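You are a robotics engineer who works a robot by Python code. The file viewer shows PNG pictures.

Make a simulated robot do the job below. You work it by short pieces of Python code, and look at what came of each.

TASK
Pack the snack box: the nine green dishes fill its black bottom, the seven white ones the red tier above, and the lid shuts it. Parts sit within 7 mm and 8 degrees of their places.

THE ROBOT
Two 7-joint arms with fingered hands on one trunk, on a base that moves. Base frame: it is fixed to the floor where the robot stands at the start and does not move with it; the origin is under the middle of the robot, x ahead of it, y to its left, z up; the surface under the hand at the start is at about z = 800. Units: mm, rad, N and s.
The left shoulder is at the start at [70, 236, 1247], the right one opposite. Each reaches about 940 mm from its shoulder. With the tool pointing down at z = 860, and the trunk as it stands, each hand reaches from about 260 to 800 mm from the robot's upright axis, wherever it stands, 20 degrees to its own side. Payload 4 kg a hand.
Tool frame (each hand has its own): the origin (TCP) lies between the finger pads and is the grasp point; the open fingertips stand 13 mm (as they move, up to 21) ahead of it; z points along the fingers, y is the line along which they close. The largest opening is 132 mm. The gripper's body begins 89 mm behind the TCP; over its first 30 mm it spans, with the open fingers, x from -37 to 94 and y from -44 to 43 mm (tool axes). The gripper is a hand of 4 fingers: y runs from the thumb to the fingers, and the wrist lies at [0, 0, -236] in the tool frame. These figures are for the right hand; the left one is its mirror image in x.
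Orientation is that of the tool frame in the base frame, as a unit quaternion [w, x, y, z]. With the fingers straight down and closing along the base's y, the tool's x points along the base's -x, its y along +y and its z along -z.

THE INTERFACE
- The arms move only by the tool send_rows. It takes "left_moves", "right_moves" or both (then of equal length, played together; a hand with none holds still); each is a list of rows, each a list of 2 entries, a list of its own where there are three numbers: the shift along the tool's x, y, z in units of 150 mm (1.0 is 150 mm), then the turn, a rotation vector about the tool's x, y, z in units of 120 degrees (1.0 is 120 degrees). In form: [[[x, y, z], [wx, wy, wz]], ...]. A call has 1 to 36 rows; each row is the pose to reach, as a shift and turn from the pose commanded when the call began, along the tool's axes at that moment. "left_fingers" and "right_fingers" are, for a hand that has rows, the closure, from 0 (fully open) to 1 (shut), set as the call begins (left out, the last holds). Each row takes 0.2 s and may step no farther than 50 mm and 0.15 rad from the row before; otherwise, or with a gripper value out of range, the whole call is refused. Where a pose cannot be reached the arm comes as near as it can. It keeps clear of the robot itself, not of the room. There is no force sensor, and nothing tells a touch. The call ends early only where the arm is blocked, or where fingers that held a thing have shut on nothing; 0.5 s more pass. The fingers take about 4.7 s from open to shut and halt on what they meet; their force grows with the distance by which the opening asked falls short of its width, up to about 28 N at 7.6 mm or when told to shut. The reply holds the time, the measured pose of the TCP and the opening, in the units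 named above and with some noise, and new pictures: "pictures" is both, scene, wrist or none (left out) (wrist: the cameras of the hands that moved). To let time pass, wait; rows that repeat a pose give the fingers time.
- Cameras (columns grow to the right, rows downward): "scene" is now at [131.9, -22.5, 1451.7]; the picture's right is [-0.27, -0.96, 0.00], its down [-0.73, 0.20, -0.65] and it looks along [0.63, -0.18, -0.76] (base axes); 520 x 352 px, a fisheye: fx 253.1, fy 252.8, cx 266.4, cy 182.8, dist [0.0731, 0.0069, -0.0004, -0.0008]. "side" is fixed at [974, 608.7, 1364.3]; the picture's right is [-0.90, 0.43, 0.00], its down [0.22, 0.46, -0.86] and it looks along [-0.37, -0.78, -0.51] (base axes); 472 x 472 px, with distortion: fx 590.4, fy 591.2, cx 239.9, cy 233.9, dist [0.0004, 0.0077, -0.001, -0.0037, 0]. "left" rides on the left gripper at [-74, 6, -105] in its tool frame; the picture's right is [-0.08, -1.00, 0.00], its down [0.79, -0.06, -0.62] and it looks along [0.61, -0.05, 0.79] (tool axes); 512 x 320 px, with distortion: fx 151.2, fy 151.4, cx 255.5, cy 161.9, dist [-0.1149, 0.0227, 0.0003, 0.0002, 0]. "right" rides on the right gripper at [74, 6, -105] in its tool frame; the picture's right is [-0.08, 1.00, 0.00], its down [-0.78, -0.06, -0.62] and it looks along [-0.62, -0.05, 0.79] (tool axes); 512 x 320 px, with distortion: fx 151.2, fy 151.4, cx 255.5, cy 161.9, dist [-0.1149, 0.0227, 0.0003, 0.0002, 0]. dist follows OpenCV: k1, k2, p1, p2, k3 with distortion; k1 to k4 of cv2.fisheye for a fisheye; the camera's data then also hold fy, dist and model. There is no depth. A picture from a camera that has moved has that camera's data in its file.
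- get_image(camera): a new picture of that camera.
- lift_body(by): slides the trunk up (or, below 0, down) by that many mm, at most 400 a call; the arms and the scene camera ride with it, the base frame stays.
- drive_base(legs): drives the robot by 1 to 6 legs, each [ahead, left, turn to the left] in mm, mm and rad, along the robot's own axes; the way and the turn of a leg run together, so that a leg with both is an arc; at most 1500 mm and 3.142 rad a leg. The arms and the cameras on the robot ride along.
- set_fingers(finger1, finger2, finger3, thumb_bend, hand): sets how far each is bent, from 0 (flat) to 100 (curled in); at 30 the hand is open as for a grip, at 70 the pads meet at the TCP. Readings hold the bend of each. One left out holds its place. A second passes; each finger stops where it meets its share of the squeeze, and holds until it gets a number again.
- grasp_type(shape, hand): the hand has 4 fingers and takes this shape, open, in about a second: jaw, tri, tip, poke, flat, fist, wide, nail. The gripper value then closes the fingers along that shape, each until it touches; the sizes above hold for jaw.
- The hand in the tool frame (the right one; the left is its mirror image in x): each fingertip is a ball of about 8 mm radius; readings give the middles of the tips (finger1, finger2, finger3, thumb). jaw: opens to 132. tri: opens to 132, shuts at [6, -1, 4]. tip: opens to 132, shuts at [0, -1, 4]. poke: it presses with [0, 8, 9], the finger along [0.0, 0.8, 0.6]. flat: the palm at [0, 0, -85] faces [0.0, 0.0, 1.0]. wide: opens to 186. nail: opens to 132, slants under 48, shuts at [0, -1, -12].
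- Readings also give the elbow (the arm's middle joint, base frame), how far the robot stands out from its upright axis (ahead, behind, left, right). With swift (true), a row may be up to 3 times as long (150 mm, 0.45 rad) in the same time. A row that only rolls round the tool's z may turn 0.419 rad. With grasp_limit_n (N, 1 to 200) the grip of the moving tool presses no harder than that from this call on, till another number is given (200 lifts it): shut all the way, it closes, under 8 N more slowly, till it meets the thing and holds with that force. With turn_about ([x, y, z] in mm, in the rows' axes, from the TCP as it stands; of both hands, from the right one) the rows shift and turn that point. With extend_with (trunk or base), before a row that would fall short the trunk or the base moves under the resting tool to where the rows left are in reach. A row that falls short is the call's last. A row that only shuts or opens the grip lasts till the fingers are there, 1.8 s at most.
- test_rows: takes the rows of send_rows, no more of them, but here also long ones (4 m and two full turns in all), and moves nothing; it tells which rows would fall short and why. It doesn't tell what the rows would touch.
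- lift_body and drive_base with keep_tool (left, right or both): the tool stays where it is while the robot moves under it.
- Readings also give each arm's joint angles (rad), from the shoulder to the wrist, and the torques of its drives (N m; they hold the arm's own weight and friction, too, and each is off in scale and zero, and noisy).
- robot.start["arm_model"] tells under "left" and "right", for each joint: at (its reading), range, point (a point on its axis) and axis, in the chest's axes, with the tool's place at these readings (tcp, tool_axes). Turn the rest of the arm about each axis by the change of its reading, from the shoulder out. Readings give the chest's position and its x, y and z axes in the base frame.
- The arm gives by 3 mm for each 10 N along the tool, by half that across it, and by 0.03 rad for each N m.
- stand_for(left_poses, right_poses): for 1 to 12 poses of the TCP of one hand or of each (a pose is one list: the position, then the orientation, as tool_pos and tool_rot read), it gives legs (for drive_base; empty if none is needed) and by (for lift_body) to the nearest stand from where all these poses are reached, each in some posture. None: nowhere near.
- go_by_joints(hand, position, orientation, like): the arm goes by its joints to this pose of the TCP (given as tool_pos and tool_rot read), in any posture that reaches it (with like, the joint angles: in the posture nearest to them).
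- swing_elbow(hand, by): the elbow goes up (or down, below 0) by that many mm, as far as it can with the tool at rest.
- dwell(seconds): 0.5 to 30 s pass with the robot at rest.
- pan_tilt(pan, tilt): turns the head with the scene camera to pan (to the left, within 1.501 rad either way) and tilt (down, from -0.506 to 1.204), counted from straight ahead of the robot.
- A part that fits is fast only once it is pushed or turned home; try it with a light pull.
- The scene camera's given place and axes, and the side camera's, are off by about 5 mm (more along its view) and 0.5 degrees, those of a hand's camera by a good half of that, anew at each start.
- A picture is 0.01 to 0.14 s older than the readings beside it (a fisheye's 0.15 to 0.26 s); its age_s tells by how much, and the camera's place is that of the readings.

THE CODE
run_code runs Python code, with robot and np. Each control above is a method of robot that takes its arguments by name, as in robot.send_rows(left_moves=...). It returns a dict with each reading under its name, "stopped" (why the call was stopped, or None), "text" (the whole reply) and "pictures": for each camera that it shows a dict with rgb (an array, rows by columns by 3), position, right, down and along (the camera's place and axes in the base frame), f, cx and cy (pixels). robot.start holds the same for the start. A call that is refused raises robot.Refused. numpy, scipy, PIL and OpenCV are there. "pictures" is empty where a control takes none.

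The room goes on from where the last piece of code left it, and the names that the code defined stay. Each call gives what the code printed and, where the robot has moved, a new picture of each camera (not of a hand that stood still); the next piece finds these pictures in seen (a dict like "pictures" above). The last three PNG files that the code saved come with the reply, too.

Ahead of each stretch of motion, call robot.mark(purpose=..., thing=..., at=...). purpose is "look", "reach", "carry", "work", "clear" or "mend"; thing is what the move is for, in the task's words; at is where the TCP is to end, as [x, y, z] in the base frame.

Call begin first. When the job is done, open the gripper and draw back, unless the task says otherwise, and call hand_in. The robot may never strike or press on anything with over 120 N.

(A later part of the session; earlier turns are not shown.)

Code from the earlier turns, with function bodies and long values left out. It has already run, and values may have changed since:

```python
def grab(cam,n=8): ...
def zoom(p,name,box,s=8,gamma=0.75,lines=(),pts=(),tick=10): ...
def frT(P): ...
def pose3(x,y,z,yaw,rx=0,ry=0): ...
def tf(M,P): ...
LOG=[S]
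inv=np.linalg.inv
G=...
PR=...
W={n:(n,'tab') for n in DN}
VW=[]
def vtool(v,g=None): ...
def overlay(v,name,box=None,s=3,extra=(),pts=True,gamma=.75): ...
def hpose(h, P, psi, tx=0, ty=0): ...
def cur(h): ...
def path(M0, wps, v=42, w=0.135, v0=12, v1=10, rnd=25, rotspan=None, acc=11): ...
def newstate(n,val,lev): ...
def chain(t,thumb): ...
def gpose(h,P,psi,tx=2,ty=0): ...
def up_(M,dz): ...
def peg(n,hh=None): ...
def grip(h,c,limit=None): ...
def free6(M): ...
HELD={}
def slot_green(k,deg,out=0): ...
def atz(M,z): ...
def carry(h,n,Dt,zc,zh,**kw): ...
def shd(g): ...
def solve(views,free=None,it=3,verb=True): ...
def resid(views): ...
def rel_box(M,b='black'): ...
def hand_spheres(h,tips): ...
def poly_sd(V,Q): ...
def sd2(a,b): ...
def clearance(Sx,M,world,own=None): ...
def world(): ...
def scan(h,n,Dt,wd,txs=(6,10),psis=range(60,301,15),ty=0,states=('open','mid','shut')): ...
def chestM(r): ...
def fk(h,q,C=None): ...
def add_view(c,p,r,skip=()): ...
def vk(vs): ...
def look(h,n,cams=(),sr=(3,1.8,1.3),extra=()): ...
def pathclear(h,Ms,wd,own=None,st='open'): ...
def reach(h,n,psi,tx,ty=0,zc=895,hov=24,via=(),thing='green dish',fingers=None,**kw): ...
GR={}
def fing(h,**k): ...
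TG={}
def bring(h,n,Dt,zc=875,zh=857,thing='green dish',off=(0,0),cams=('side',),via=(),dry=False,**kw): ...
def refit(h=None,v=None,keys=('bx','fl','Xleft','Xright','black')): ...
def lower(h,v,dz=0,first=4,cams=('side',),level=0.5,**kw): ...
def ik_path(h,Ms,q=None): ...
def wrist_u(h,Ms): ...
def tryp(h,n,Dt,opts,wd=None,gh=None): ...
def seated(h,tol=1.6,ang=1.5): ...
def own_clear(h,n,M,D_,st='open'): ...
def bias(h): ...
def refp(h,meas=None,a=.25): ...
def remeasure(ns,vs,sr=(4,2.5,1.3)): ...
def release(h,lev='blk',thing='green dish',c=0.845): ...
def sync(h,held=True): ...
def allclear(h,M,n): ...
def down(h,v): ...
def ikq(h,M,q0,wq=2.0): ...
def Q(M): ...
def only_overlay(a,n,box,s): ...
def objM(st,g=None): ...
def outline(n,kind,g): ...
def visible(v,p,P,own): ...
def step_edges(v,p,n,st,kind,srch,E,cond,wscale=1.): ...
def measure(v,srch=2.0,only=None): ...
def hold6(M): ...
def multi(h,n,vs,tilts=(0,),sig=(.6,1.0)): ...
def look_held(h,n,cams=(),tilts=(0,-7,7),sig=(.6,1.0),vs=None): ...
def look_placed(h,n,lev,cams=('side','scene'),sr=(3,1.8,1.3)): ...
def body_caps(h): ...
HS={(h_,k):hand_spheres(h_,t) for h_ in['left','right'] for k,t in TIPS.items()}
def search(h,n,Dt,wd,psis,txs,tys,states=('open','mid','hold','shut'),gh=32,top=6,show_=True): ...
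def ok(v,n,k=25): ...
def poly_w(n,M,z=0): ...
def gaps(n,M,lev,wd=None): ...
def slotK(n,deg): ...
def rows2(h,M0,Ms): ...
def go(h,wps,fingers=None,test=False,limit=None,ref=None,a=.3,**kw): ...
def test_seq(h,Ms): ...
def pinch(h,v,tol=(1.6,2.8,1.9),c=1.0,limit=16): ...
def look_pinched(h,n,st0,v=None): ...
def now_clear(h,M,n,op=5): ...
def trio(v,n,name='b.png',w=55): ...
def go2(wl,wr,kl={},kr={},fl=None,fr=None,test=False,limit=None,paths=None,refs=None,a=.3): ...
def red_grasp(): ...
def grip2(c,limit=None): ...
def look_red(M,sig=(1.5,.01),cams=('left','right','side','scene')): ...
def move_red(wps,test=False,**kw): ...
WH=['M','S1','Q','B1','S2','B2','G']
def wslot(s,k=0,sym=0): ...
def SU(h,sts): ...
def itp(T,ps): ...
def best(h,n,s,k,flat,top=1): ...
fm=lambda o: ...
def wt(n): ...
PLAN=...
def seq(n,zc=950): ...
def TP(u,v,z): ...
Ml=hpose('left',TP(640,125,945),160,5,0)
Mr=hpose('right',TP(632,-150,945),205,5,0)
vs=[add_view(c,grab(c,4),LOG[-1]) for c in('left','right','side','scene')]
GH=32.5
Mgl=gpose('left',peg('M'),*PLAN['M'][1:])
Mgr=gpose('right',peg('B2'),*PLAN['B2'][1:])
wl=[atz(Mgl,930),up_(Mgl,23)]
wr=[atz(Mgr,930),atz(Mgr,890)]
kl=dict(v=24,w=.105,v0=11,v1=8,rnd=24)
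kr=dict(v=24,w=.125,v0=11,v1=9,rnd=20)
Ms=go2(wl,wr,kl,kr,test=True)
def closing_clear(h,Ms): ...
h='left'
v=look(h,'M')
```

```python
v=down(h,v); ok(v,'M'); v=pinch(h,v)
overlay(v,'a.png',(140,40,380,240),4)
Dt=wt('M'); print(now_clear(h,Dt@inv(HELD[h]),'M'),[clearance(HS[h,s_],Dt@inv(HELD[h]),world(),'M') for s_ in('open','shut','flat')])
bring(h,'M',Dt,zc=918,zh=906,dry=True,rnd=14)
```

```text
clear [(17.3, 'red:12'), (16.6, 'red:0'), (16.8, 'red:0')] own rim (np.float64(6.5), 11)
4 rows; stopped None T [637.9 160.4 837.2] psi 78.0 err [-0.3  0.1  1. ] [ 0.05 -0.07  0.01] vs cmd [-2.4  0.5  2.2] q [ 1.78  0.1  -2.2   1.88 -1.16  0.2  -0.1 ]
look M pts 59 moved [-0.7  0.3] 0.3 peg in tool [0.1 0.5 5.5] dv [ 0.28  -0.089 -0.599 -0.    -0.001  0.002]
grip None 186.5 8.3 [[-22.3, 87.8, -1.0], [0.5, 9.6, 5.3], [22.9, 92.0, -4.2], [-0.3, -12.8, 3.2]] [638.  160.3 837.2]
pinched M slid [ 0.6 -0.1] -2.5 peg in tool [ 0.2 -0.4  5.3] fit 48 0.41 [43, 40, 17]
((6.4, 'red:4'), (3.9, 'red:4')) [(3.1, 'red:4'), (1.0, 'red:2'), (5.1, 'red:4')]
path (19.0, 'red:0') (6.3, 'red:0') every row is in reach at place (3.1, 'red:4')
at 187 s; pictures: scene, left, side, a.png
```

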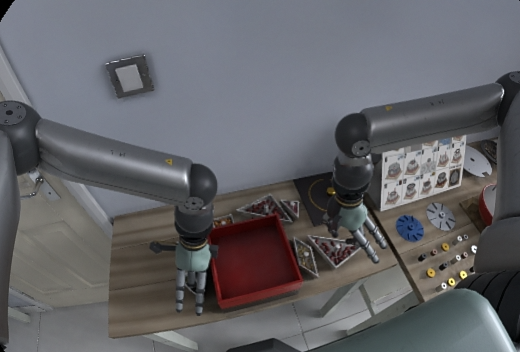

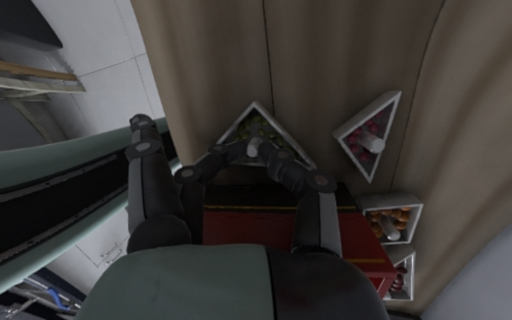

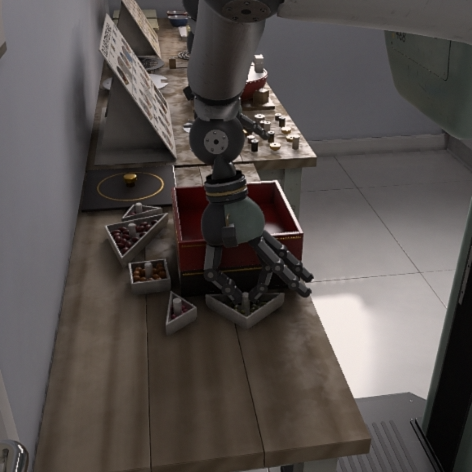

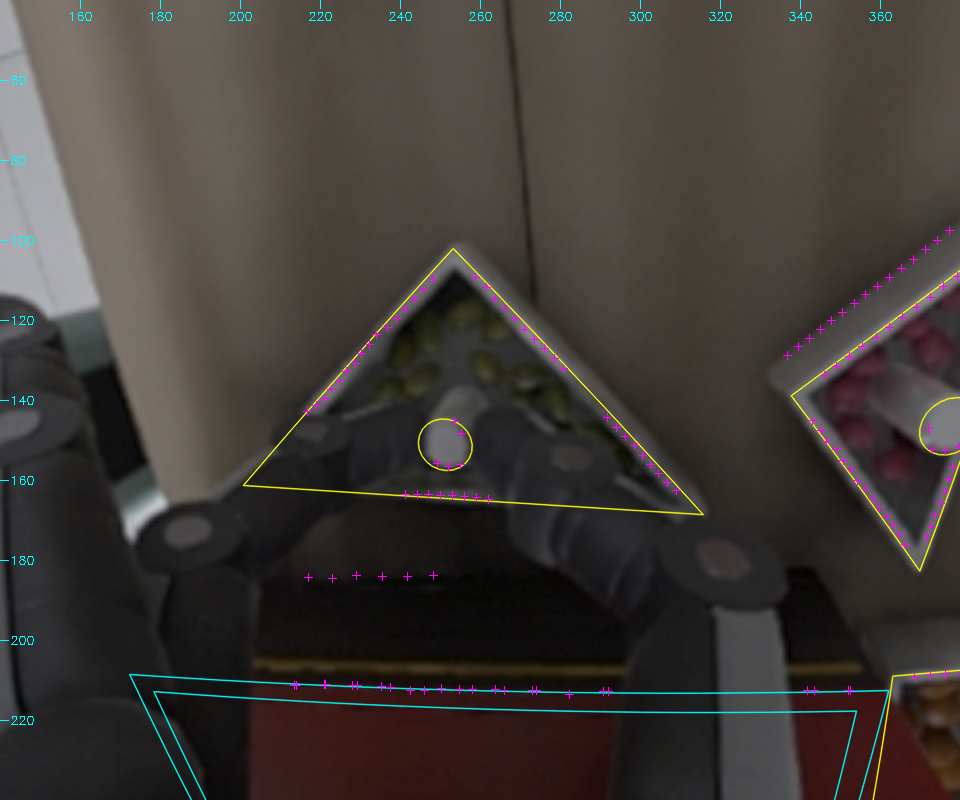

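```python
robot.mark(purpose='carry',thing='white dish',at=(Dt@inv(HELD[h]))[:3,3].round().tolist())
fing(h,finger1=0,finger3=0); v=look_pinched(h,'M',W['M'])
go(h,[up_(cur(h),9)],v=6,v0=6,v1=6); v=look_held(h,'M',cams=('side',)); print(LOG[-1][h+'_fingertips'],rel_box(objM(W['M'])))
overlay(v,'a.png',(140,40,380,240),4); trio(v,'M')
```

```text
fing None 187.5 104.4 [1.0, 69.0, 7.0, 67.0] [[-23.4, 103.1, -12.2], [0.5, 9.6, 5.3], [23.3, 95.2, -6.5], [-0.3, -12.8, 3.2]]
pinched M slid [ 0.  -0.1] -0.2 peg in tool [ 0.2 -0.5  5.3] fit 48 0.31 [45, 40, 40]
2 rows; stopped None T [638.5 158.9 848.2] psi 78.0 err [ 0.2 -1.5  2. ] [ 0. -0.  0.] vs cmd [-1.8 -0.9  3.7] q [ 1.8   0.11 -2.19  1.9  -1.17  0.21 -0.1 ]
held M scores [105, 108, 108, 106] sd [0.2 0.2 0.2] [0.2 0.4 0.4] | turned in hand [-1.7 -0.3 -0.8] peg in tool [ 0.2 -0.5  4.9] axis [-12.5   9.3] dv [-0.7  0.2  1.1]
[[-23.4, 103.1, -12.2], [0.5, 9.6, 5.3], [23.5, 94.7, -5.1], [-0.3, -12.8, 3.2]] [  2.1 153.5  10.  262.5  -0.1   1.7]
at 188 s; pictures: scene, left, side, a.png, b.png
```

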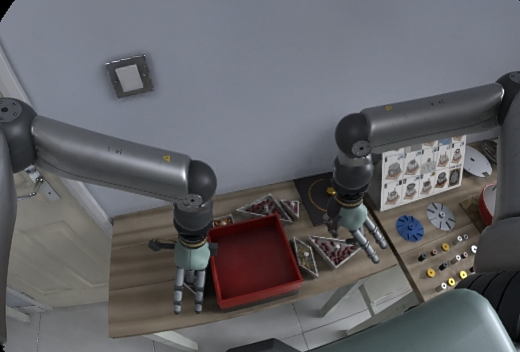

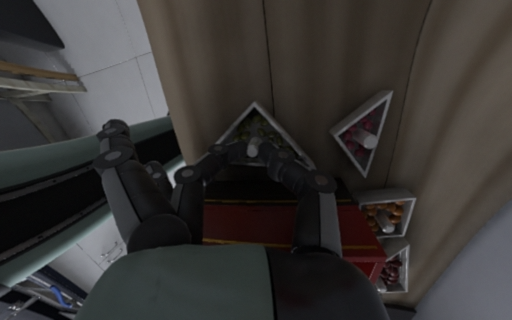

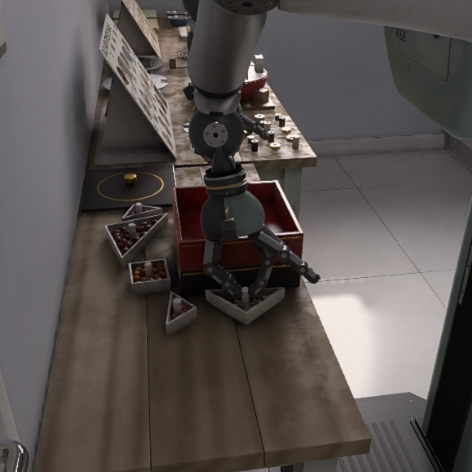

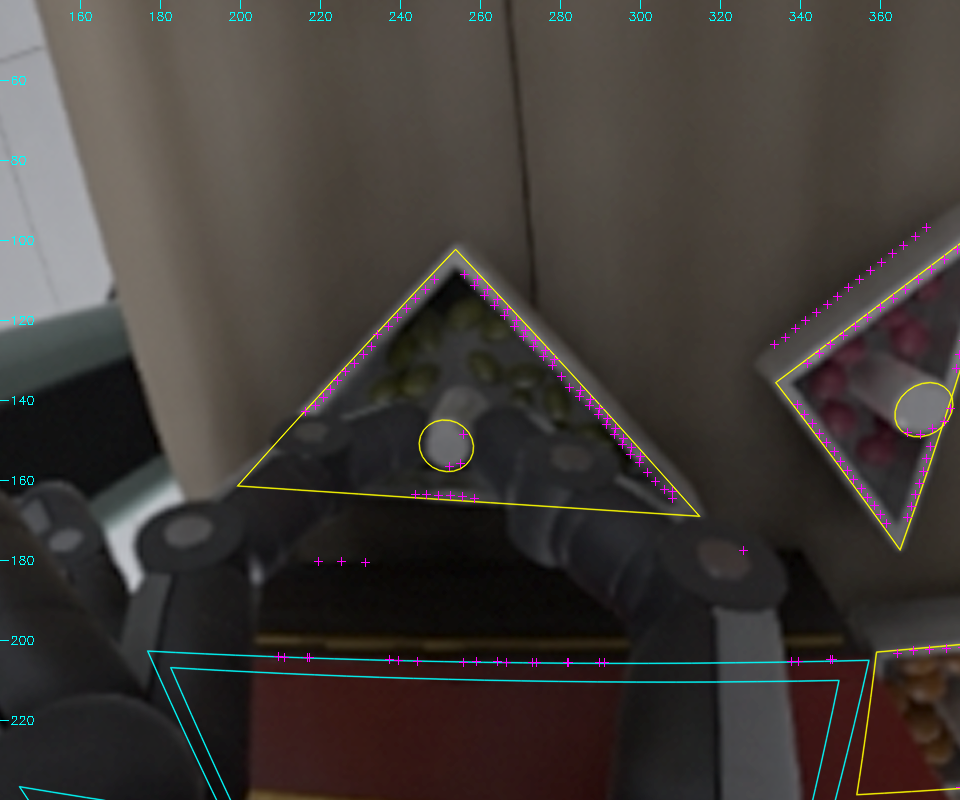

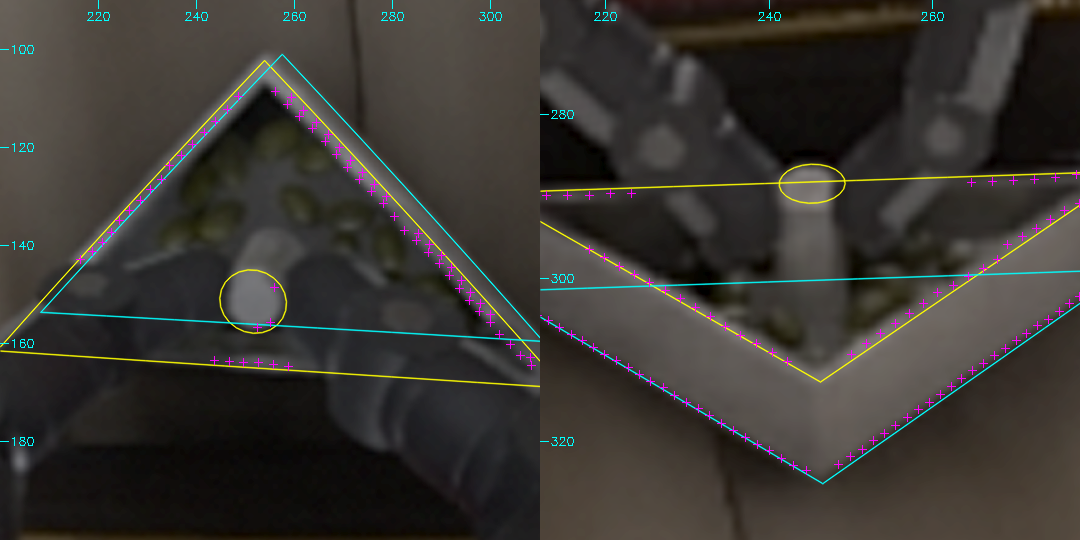

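```python
c=now_clear(h,Dt@inv(HELD[h]),'M'); print(c); assert c[1][0]>1.5
v=bring(h,'M',Dt,zc=920,zh=868,off=(9,0),thing='white dish',cams=('side','scene'),rnd=16,v=30)
print(rel_box(objM(W['M']),'red'),rel_box(Dt,'red'),gaps('M',objM(W['M']),'red'),LOG[-1][h+'_fingertips'])
overlay(v,'a.png',(120,20,400,240),4)
```

```text
((5.8, 'red:4'), (3.0, 'red:4'))
path (7.6, 'red:2') (8.5, 'red:0') every row is in reach at place (2.0, 'red:4')
13 rows; stopped None T [687.1  62.7 903.7] psi 40.8 err [-0.3  2.  -1.7] [-0.07  0.17  0.15] vs cmd [-1.9  2.3  0.7] q [ 1.98 -0.18 -2.15  1.74 -1.15  0.3  -0.63]
held M scores [73, 74, 75, 74] sd [0.1 0.2 0.4] [0.2 0.7 0.6] | turned in hand [-0.5 -0.3 -0.4] peg in tool [-0.2 -0.6  4.3] axis [-12.8   8.8] dv [0.1 0.6 0.3]
in box [ 52.1  56.7  66.9 224.7   0.1   0.5] want [ 59.7  60.7  57.2 225.1  -0.   -0. ]
[ 52.6  56.3  16.8 224.5   0.1   0.5] [ 60.2  60.2   7.2 225.   -0.   -0. ] {'wall': 5.5} [[-23.4, 103.1, -12.2], [0.5, 9.6, 5.3], [23.5, 94.7, -5.1], [-0.3, -12.8, 3.2]]
at 191 s; pictures: scene, left, side, a.png
```

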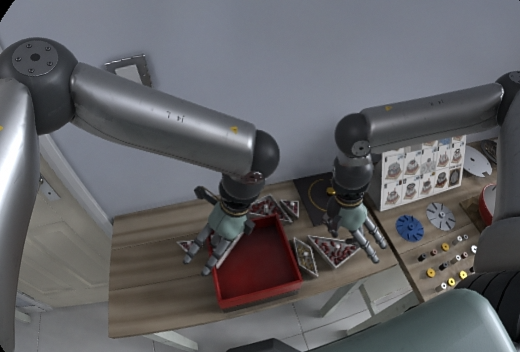

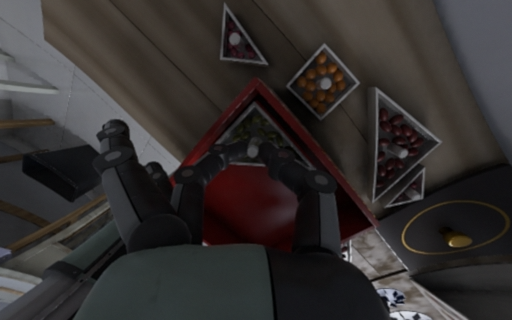

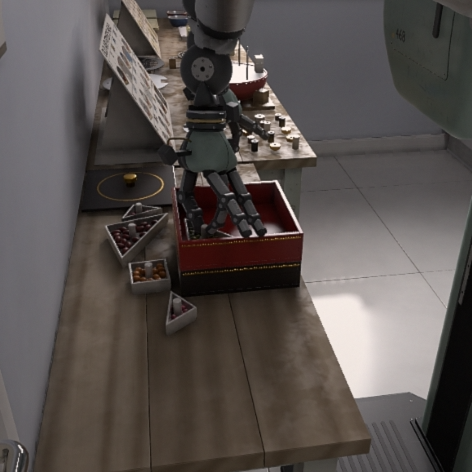

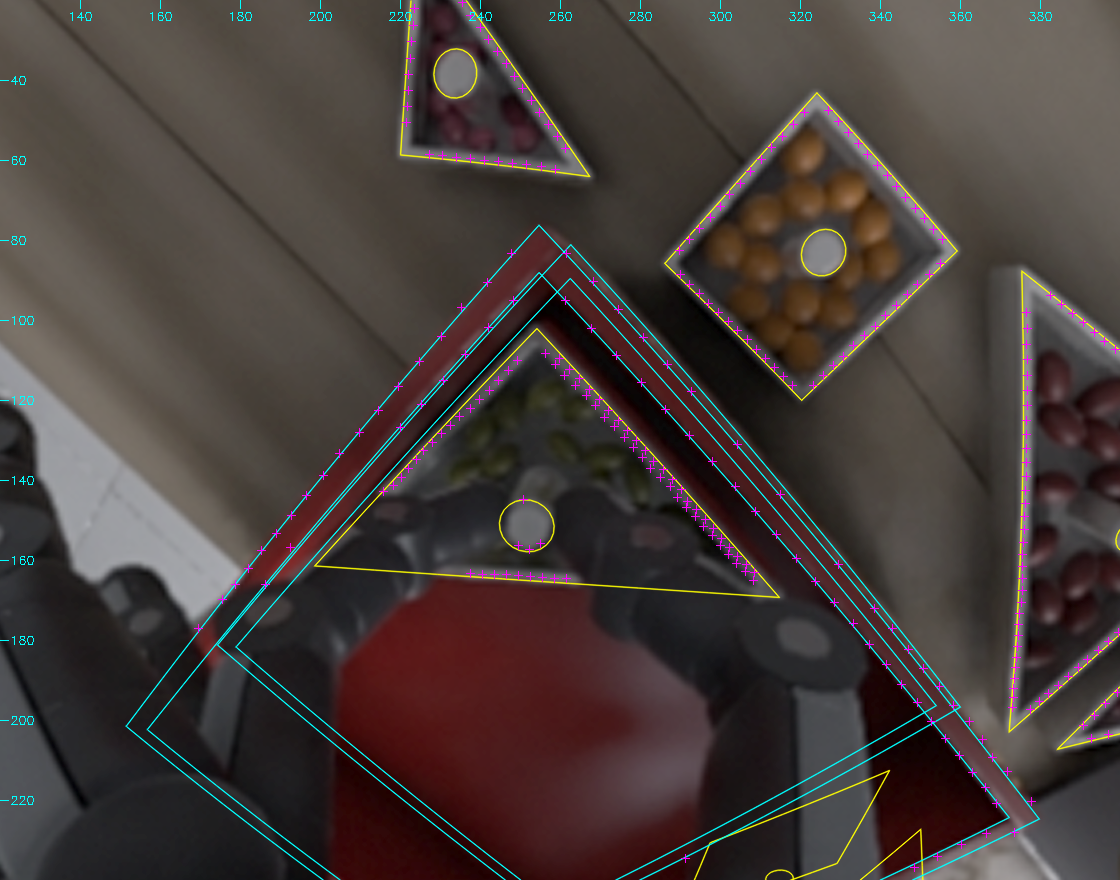

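```python
rel_box.__defaults__=('red',)
TG[h]=('M',Dt@pose3(-.4,0,0,0))
v=lower(h,v,dz=-.2,first=4,level=.6,a=.5,cams=('side','scene'))
print(gaps('M',objM(W['M']),'red'),LOG[-1][h+'_fingertips'],now_clear(h,vtool(v),'M'))
overlay(v,'a.png',(140,40,380,240),4); seated(h)
```

```text
4 rows; stopped None T [695.2  65.6 895.3] psi 41.3 err [ 0.3 -2.   1.6] [-0.14  0.05  0.16] vs cmd [-1.8 -0.3  2.5] q [ 1.96 -0.18 -2.18  1.72 -1.14  0.28 -0.64]
held M scores [20, 27, 24, 27] sd [0.4 0.3 0.7] [0.4 1.3 0.9] | turned in hand [ 2.4 -0.3  0.5] peg in tool [ 1.8 -1.1  6.7] axis [-12.9  11.2] dv [-0.8  1.3  1. ]
in box [ 60.9  58.3   5.1 225.4  -1.8  -1.3] want [ 60.5  60.5   7.2 225.   -0.   -0. ]
{'wall': 0.9} [[-23.4, 103.1, -12.2], [0.5, 9.6, 5.3], [23.5, 94.7, -5.1], [-0.3, -12.8, 3.2]] ((5.8, 'red:4'), (3.0, 'red:4'))
off [ 1.3  1.9 -2. ] [ 0.4  2.2 -0.4]
Traceback (most recent call last):
  File "code114", line 5, in <module>
    overlay(v,'a.png',(140,40,380,240),4); seated(h)
                                           ~~~~~~^^^
  File "code41", line 6, in seated
    assert np.hypot(d[0],d[1])<tol and abs(np.degrees(d[3]))<ang and d[2]<1.7 and np.abs(np.degrees(d[4:])).max()<3
           ^^^^^^^^^^^^^^^^^^^^^^^^^^^^^^^^^^^^^^^^^^^^^^^^^^^^^^^^^^^^^^^^^^^^^^^^^^^^^^^^^^^^^^^^^^^^^^^^^^^^^^^^
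AssertionError
at 192 s; pictures: scene, left, side, a.png
```

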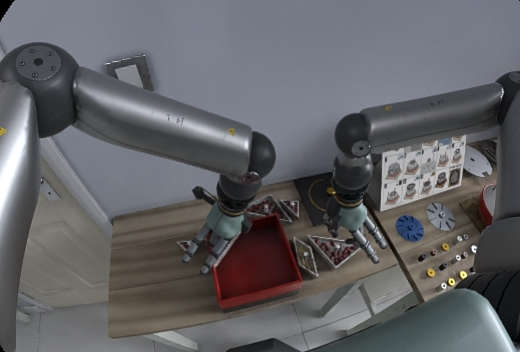

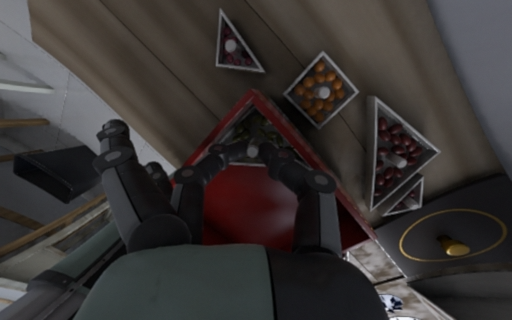

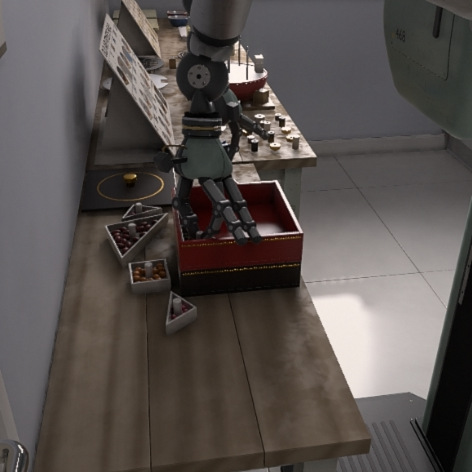

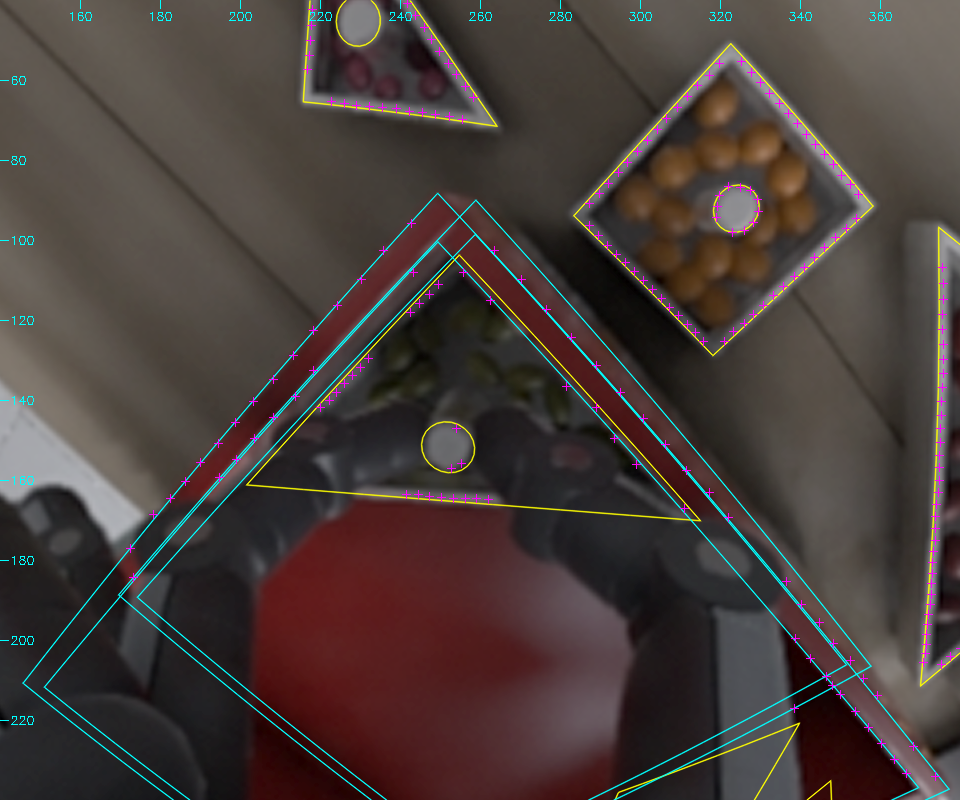

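```python
lv=[a for a in (VW if isinstance(VW,list) else VW.values()) if a['c']=='left'][-5:]
for a in lv:
    Hh=inv(vtool(a))@objM(a['W']['M']); print(a['i'],a['W']['M'],tf(Hh,[0,0,GH]).round(1),rel_box(vtool(v)@Hh))
a=zoom(lv[-2]['p'],'a.png',(215,95,295,175),7); b=zoom(v['p'],'b.png',(215,95,295,175),7)
```

```text
171 ('M_110', 'tab') [ 0.2 -0.4  5.3] [ 61.9  59.9   7.  226.3  -1.   -1.8]
172 ('M_111', 'tab') [ 0.2 -0.5  5.3] [ 62.   59.8   7.  226.2  -1.   -1.8]
173 ('M_112', 'hold') [ 0.2 -0.5  4.9] [ 61.2  60.2   7.3 225.4  -0.1  -0.4]
175 ('M_113', 'hold') [-0.2 -0.6  4.3] [ 61.1  60.4   8.  225.    0.1   0.2]
178 ('M_114', 'hold') [ 1.8 -1.1  6.7] [ 60.9  58.3   5.1 225.4  -1.8  -1.3]
at 192 s; pictures: a.png, b.png
```

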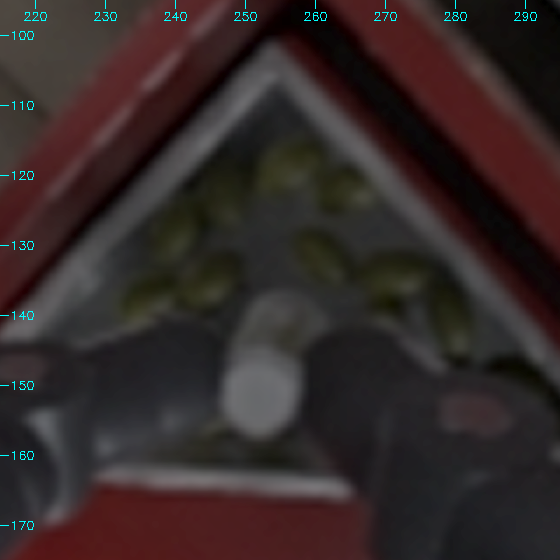

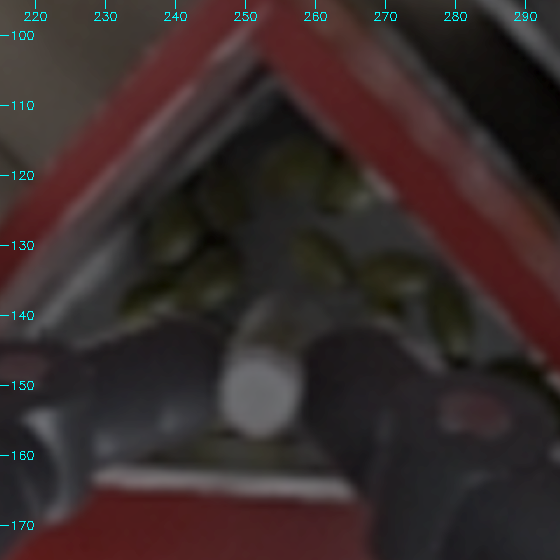

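```python
HELD[h]=inv(vtool(lv[-2]))@objM(lv[-2]['W']['M']); newstate('M',hold6(vtool(v)@HELD[h]),'hold'); seated(h)
def look_placed(h,n,lev,cams=('side','scene'),sr=(2.5,1.8,1.3)):
    g=free6(objM(W[n])); k=newstate(n,[g[0],g[1],g[3]],lev); PR[k]=(G[k].copy(),np.array([1.,1.,.015]))
    vs=[add_view(c,grab(c,3),LOG[-1]) for c in (h,)+tuple(cams)]
    for s_ in sr:
        for a in vs: measure(a,s_)
        sd=solve(vs,free=[k]+vk(vs),it=3,verb=False)
    print('placed',n,rel_box(objM(W[n])),sd.get(k),'pts',[sum(len(m['u']) for m in a['ms'] if m['n']==n) for a in vs],gaps(n,objM(W[n]),'red')); return vs[0]
def lower(h,v,dz=0,first=4,cams=('side','scene'),level=0.5,**kw):
    n,Dt=TG[h]; Dn=objM(W[n]); g=free6(Dn); t6=free6(Dt); t6[4:]=g[4:]*(1-level)
    A=pose3(*t6); A[:2,3]-=(A[:3,:3]@[0,0,11])[:2]; Hi=inv(HELD[h])
    wp=([atz(A,g[2]-first)@Hi] if g[2]-first>t6[2]+dz+2 else [])+[up_(A,dz)@Hi]
    go(h,wp,ref=vtool(v),**{**dict(v=13,v0=5,v1=4,rnd=3),**kw})
    v2=look_held(h,n,cams=cams,tilts=(),sig=(.3,.5)); print('in box',rel_box(objM(W[n])),'want',rel_box(Dt),gaps(n,objM(W[n]),'red'),LOG[-1][h+'_fingertips'])
    from PIL import Image
    zoom(v['p'],'b.png',(195,95,315,195),5); A_=np.array(Image.open('b.png')); zoom(v2['p'],'b.png',(195,95,315,195),5); Image.fromarray(np.hstack([A_,np.array(Image.open('b.png'))])).save('b.png'); return v2
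v=release(h,lev='red',thing='white dish',c=.85)
overlay(v,'a.png',(140,40,380,240),4)
```

```text
off [-0.4  0.6  0.8] [-0.  -0.2 -0.1]
grip None 193.9 19.6 [[-23.4, 103.1, -12.2], [-0.6, 16.8, 4.8], [22.3, 97.4, -7.6], [-0.4, -18.4, 3.3]] [695.2  65.7 894.9]
placed M [ 60.9  59.7   7.2 225.5  -0.   -0. ] [0.179 0.206 0.007] pts [27, 0, 10] {'wall': 0.8}
at 194 s; pictures: scene, left, side, a.png
```

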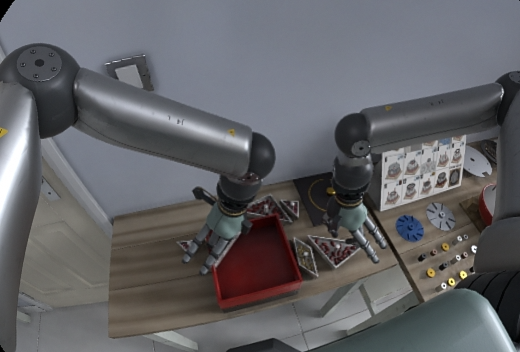

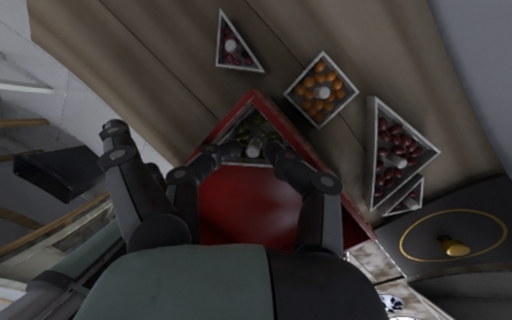

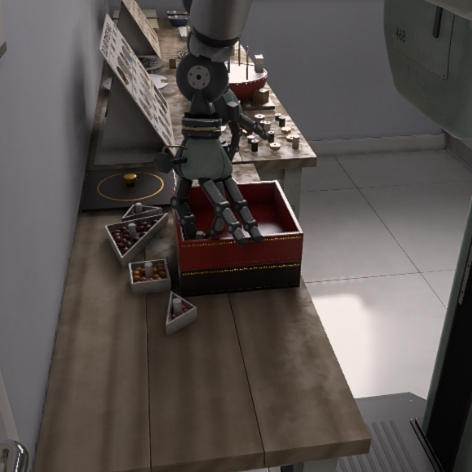

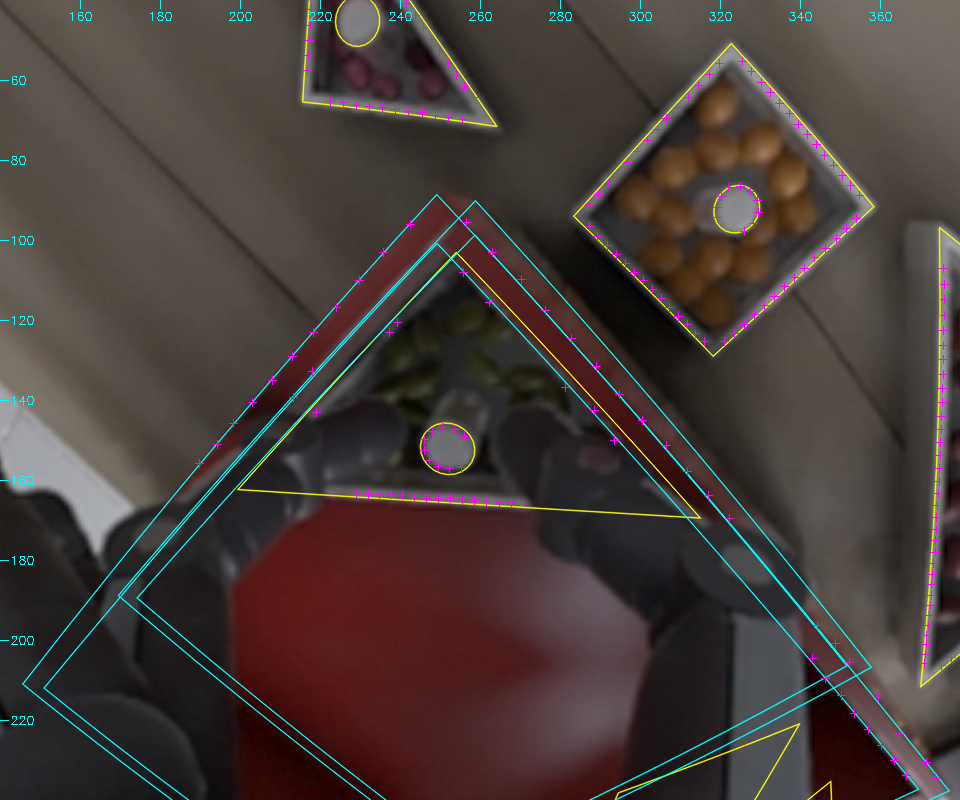

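```python
for h_ in('left','right'):
    HS[h_,'open']=hand_spheres(h_,np.array([[23,98,-8],[0,17.2,5],[-23,98,-8],[0,-18.8,3.4]])); HS[h_,'flat']=hand_spheres(h_,np.array([[23,95,-5.5],[0,11,5.3],[-23,95,-5.5],[0,-12.8,3.2]]))
GH=32.8
o=search('left','S1',wt('S1'),world(),range(-4,20,2),(2,4,6,8),(-4,0,4,8),states=('open','flat'),gh=GH,top=8)
```

```text
left S1 rot 8
   (3.6, 6, 14, 8, 0, (4.4, 'red:9'), (5.2, 'red:8'), 1.6)
   (3.5, 6, 14, 8, 4, (7.6, 'red:9'), (3.5, 'red:8'), 1.6)
   (3.5, 4, 12, 8, 4, (5.7, 'red:9'), (3.5, 'red:8'), 1.8)
   (3.4, 10, 18, 6, -4, (5.0, 'red:9'), (3.5, 'red:8'), 1.4)
   (3.4, 2, 10, 8, 4, (3.9, 'red:9'), (3.5, 'red:8'), 1.4)
   (3.2, 8, 16, 8, 4, (9.4, 'red:9'), (3.5, 'red:8'), 1.2)
   (3.2, 8, 16, 8, 0, (6.2, 'red:9'), (5.2, 'red:8'), 1.2)
   (3.1, 12, 20, 6, -4, (6.6, 'red:9'), (3.5, 'red:8'), 1.1)
at 194 s; pictures: none, as the robot has not moved
```

```python
GH=32.4
v=reach(h,'S1',6.5,7.5,1.5,zc=928,hov=22,thing='white dish',rnd=18); ok(v,'S1')
print(LOG[-1][h+'_fingertips'])
overlay(v,'a.png',(140,60,420,260),4)
```

```text
path (6.1, 'M:11') every row is in reach
11 rows; stopped None T [739.9 158.7 859.4] psi 6.7 err [-0.3  0.1  0.9] [ 0.07 -0.13  0.16] vs cmd [-2.5  0.5  2. ] q [ 1.84  0.17 -2.23  1.71 -1.07  0.22 -1.55]
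look S1 pts 74 moved [-0.4  0.3] 0.0 peg in tool [ 0.2 -3.6 26. ] dv [-0.456  0.941  0.892 -0.     0.001  0.   ]
[[-22.4, 102.5, -11.8], [0.3, 17.7, 5.3], [23.2, 103.4, -11.8], [-0.4, -18.4, 3.3]]
at 197 s; pictures: scene, left, side, a.png
```

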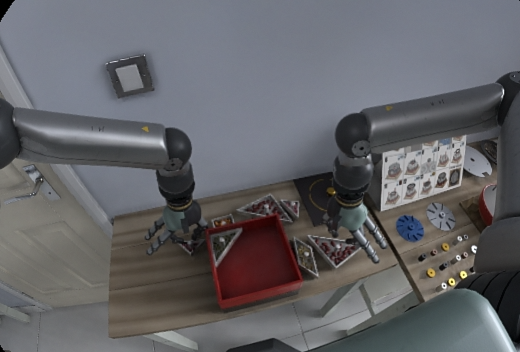

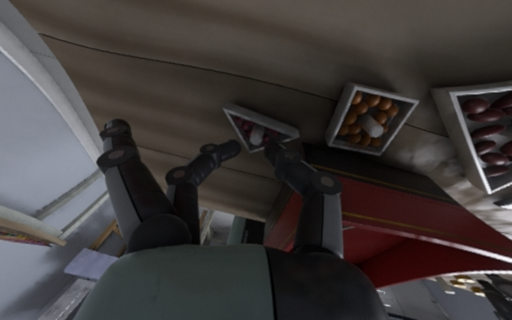

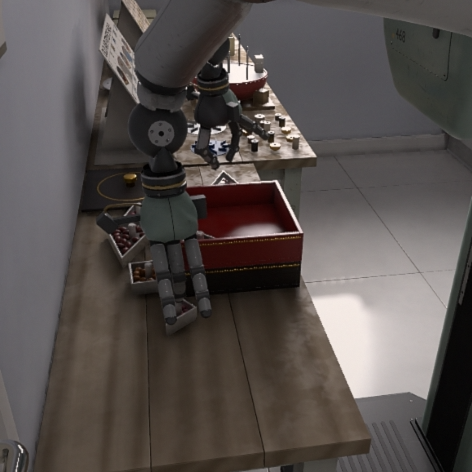

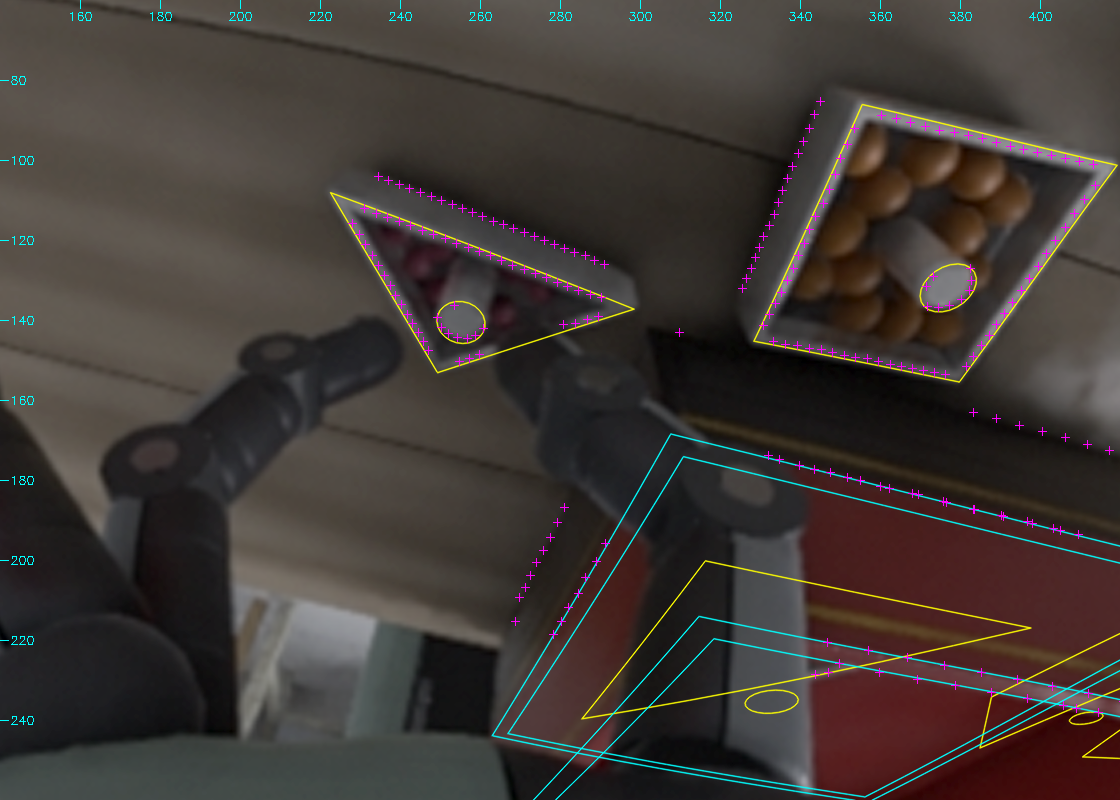

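```python
v=down(h,v); ok(v,'S1'); v=pinch(h,v)
overlay(v,'a.png',(140,60,380,260),4)
Dt=wt('S1'); print(now_clear(h,Dt@inv(HELD[h]),'S1'),[clearance(HS[h,s_],Dt@inv(HELD[h]),world(),'S1') for s_ in('open','shut','flat')])
bring(h,'S1',Dt,zc=920,zh=887,dry=True,rnd=16)
```

```text
clear [(5.7, 'red:9'), (6.7, 'red:9'), (6.7, 'red:9')] own rim (np.float64(1.3), 11)
4 rows; stopped None T [740.1 157.2 837.8] psi 6.7 err [-0.2 -1.6  1.6] [ 0.07 -0.13  0.16] vs cmd [-2.2 -0.7  3.1] q [ 1.8   0.16 -2.25  1.68 -1.05  0.18 -1.55]
look S1 pts 54 moved [-0.4  0.2] -0.6 peg in tool [ 0.7 -0.6  4.8] dv [-0.039  2.432  0.907 -0.001  0.002  0.   ]
grip None 199.1 9.7 [[-22.7, 91.2, -3.1], [-0.3, 11.2, 4.3], [23.0, 89.9, -2.4], [-0.9, -13.3, 3.1]] [739.9 159.3 836.1]
pinched S1 slid [-0.1  0.4] 0.1 peg in tool [ 0.8 -0.1  3.7] fit 50 0.56 [35, 32, 24]
((0.3, 'red:2'), (0.3, 'red:2')) [(6.2, 'red:8'), (1.8, 'red:8'), (3.2, 'red:8')]
path (6.9, 'red:9') (8.8, 'M:0') every row is in reach at place (6.2, 'red:8')
at 199 s; pictures: scene, left, side, a.png
```

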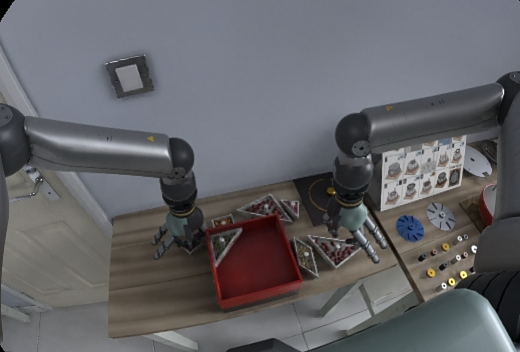

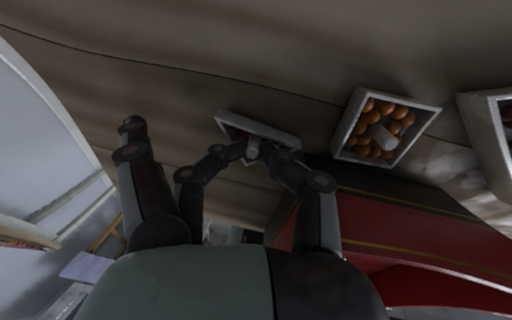

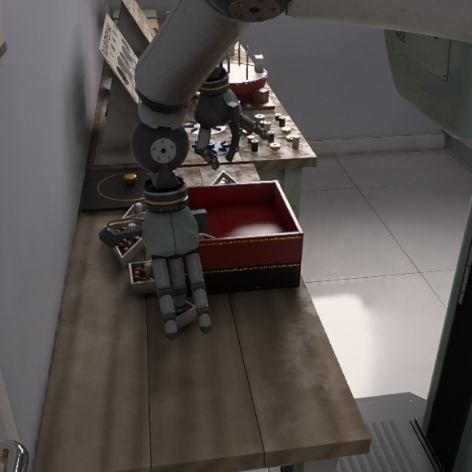

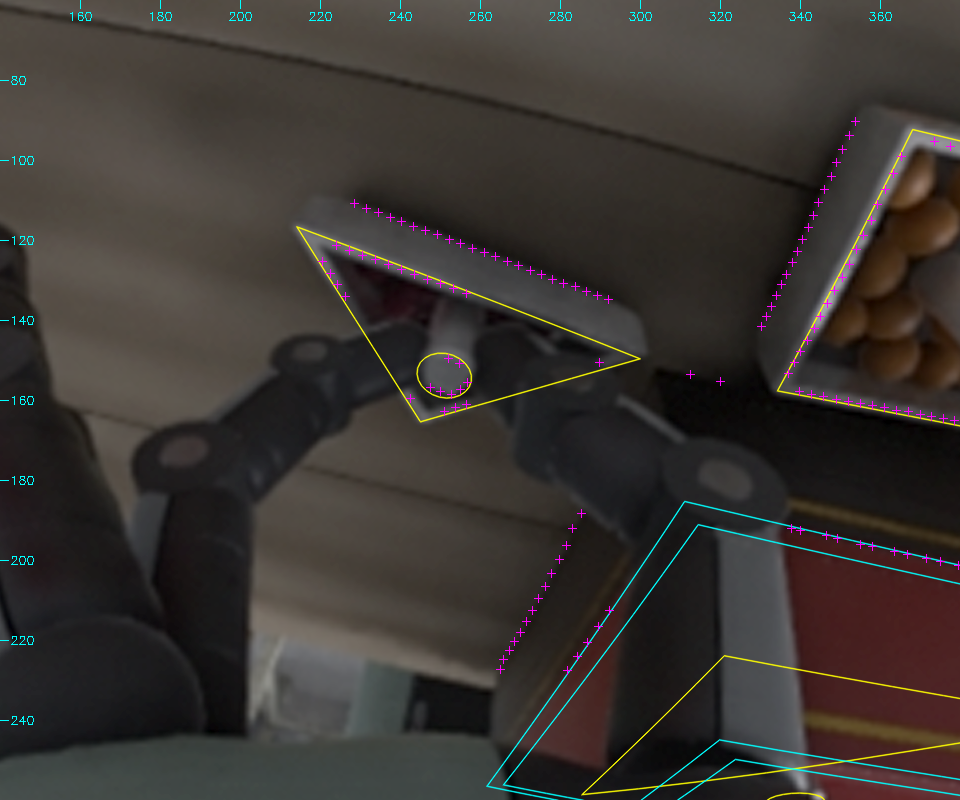

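```python
robot.mark(purpose='carry',thing='white dish',at=(Dt@inv(HELD[h]))[:3,3].round().tolist())
fing(h,finger1=0,finger3=0); v=look_pinched(h,'S1',W['S1'])
c=now_clear(h,Dt@inv(HELD[h]),'S1'); print(c); assert c[1][0]>1.5
v=bring(h,'S1',Dt,zc=920,zh=866,off=(-3,-4),thing='white dish',cams=('side','scene'),rnd=16,v=30)
print(gaps('S1',objM(W['S1']),'red'),LOG[-1][h+'_fingertips'])
overlay(v,'a.png',(120,40,400,260),4)
```

```text
fing None 200.1 102.4 [2.0, 68.0, 7.0, 67.0] [[-23.1, 99.6, -10.2], [0.6, 10.6, 5.1], [22.6, 95.2, -6.5], [0.3, -14.5, 2.8]]
pinched S1 slid [0.2 0.1] -0.4 peg in tool [ 0.6 -0.1  4. ] fit 50 0.53 [31, 28, 19]
((7.2, 'red:8'), (7.2, 'red:8'))
path (6.1, 'red:8') (9.7, 'table:0') every row is in reach at place (6.5, 'red:8')
15 rows; stopped None T [661.8   3.1 903.1] psi 15.5 err [-0.6 -0.1  0.7] [-0.1   0.04  0.02] vs cmd [-1.9  0.4  2.9] q [ 1.86 -0.14 -2.    1.66 -1.18  0.33 -1.1 ]
held S1 scores [74, 76, 76, 76] sd [0.2 0.2 0.3] [0.3 0.5 0.4] | turned in hand [ 2.4  1.9 -0. ] peg in tool [-0.1 -0.8  3.2] axis [0.2 4.8] dv [0.1 0.7 0.2]
in box [ 25.8  -2.9  17.3 359.9   2.3   1.9] want [ 29.7  -0.    7.2 360.    0.    0. ]
{'wall': 45.4} [[-22.2, 100.1, -8.5], [0.6, 10.6, 5.1], [22.6, 95.2, -6.5], [0.3, -14.5, 2.8]]
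at 204 s; pictures: scene, left, side, a.png
```

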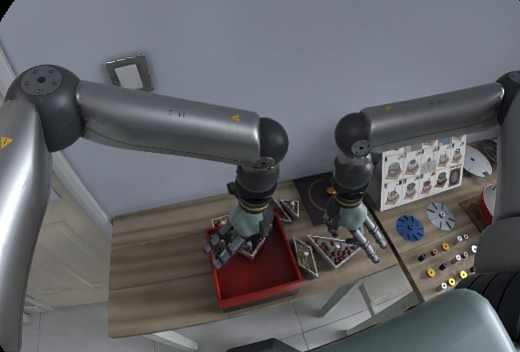

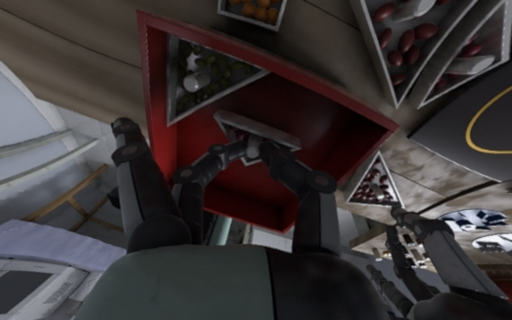

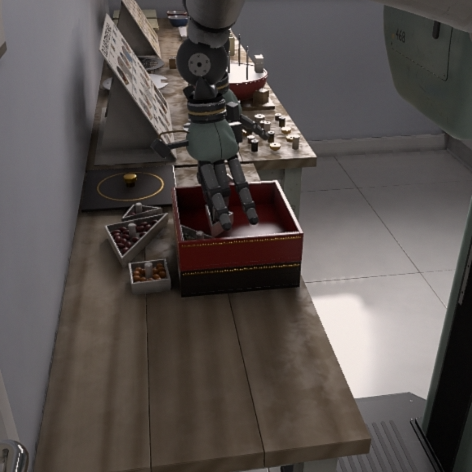

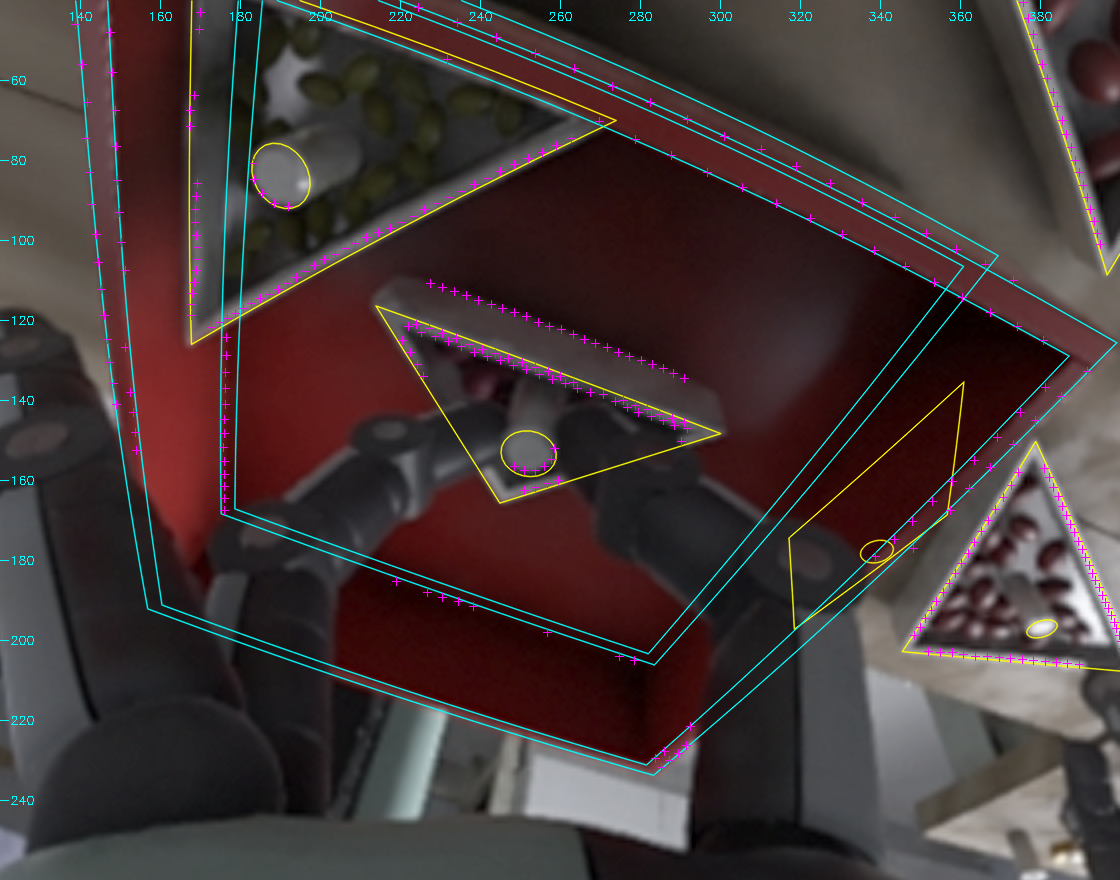

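```python
v=lower(h,v,dz=-.1,first=4,level=.5,a=.5); print(now_clear(h,vtool(v),'S1')); seated(h,1.2)
```

```text
4 rows; stopped None T [663.3   8.6 893.3] psi 15.6 err [-1.1  1.3  0.6] [ 0.02 -0.04 -0.03] vs cmd [-3.   2.1  2.8] q [ 1.84 -0.12 -2.02  1.68 -1.16  0.28 -1.1 ]
held S1 scores [77] sd [0.1 0.2 0.2] [0.2 0.4 0.3] | turned in hand [ 0.4  0.5 -0. ] peg in tool [-0.2 -1.   3.1] axis [-0.2  4.3] dv [-1.3 -0.6 -0.1]
in box [ 29.5   1.    7.7 359.9   1.5   1.3] want [ 29.7  -0.    7.2 360.    0.    0. ] {'wall': 46.7, 'M': 5.0} [[-23.8, 99.2, -10.2], [0.6, 10.6, 5.1], [22.6, 95.2, -6.5], [0.3, -14.5, 2.8]]
((3.7, 'red:8'), (3.7, 'red:8'))
off [-0.2  1.   0.6] [-0.1  1.5  1.3]
at 205 s; pictures: scene, left, side, b.png
```

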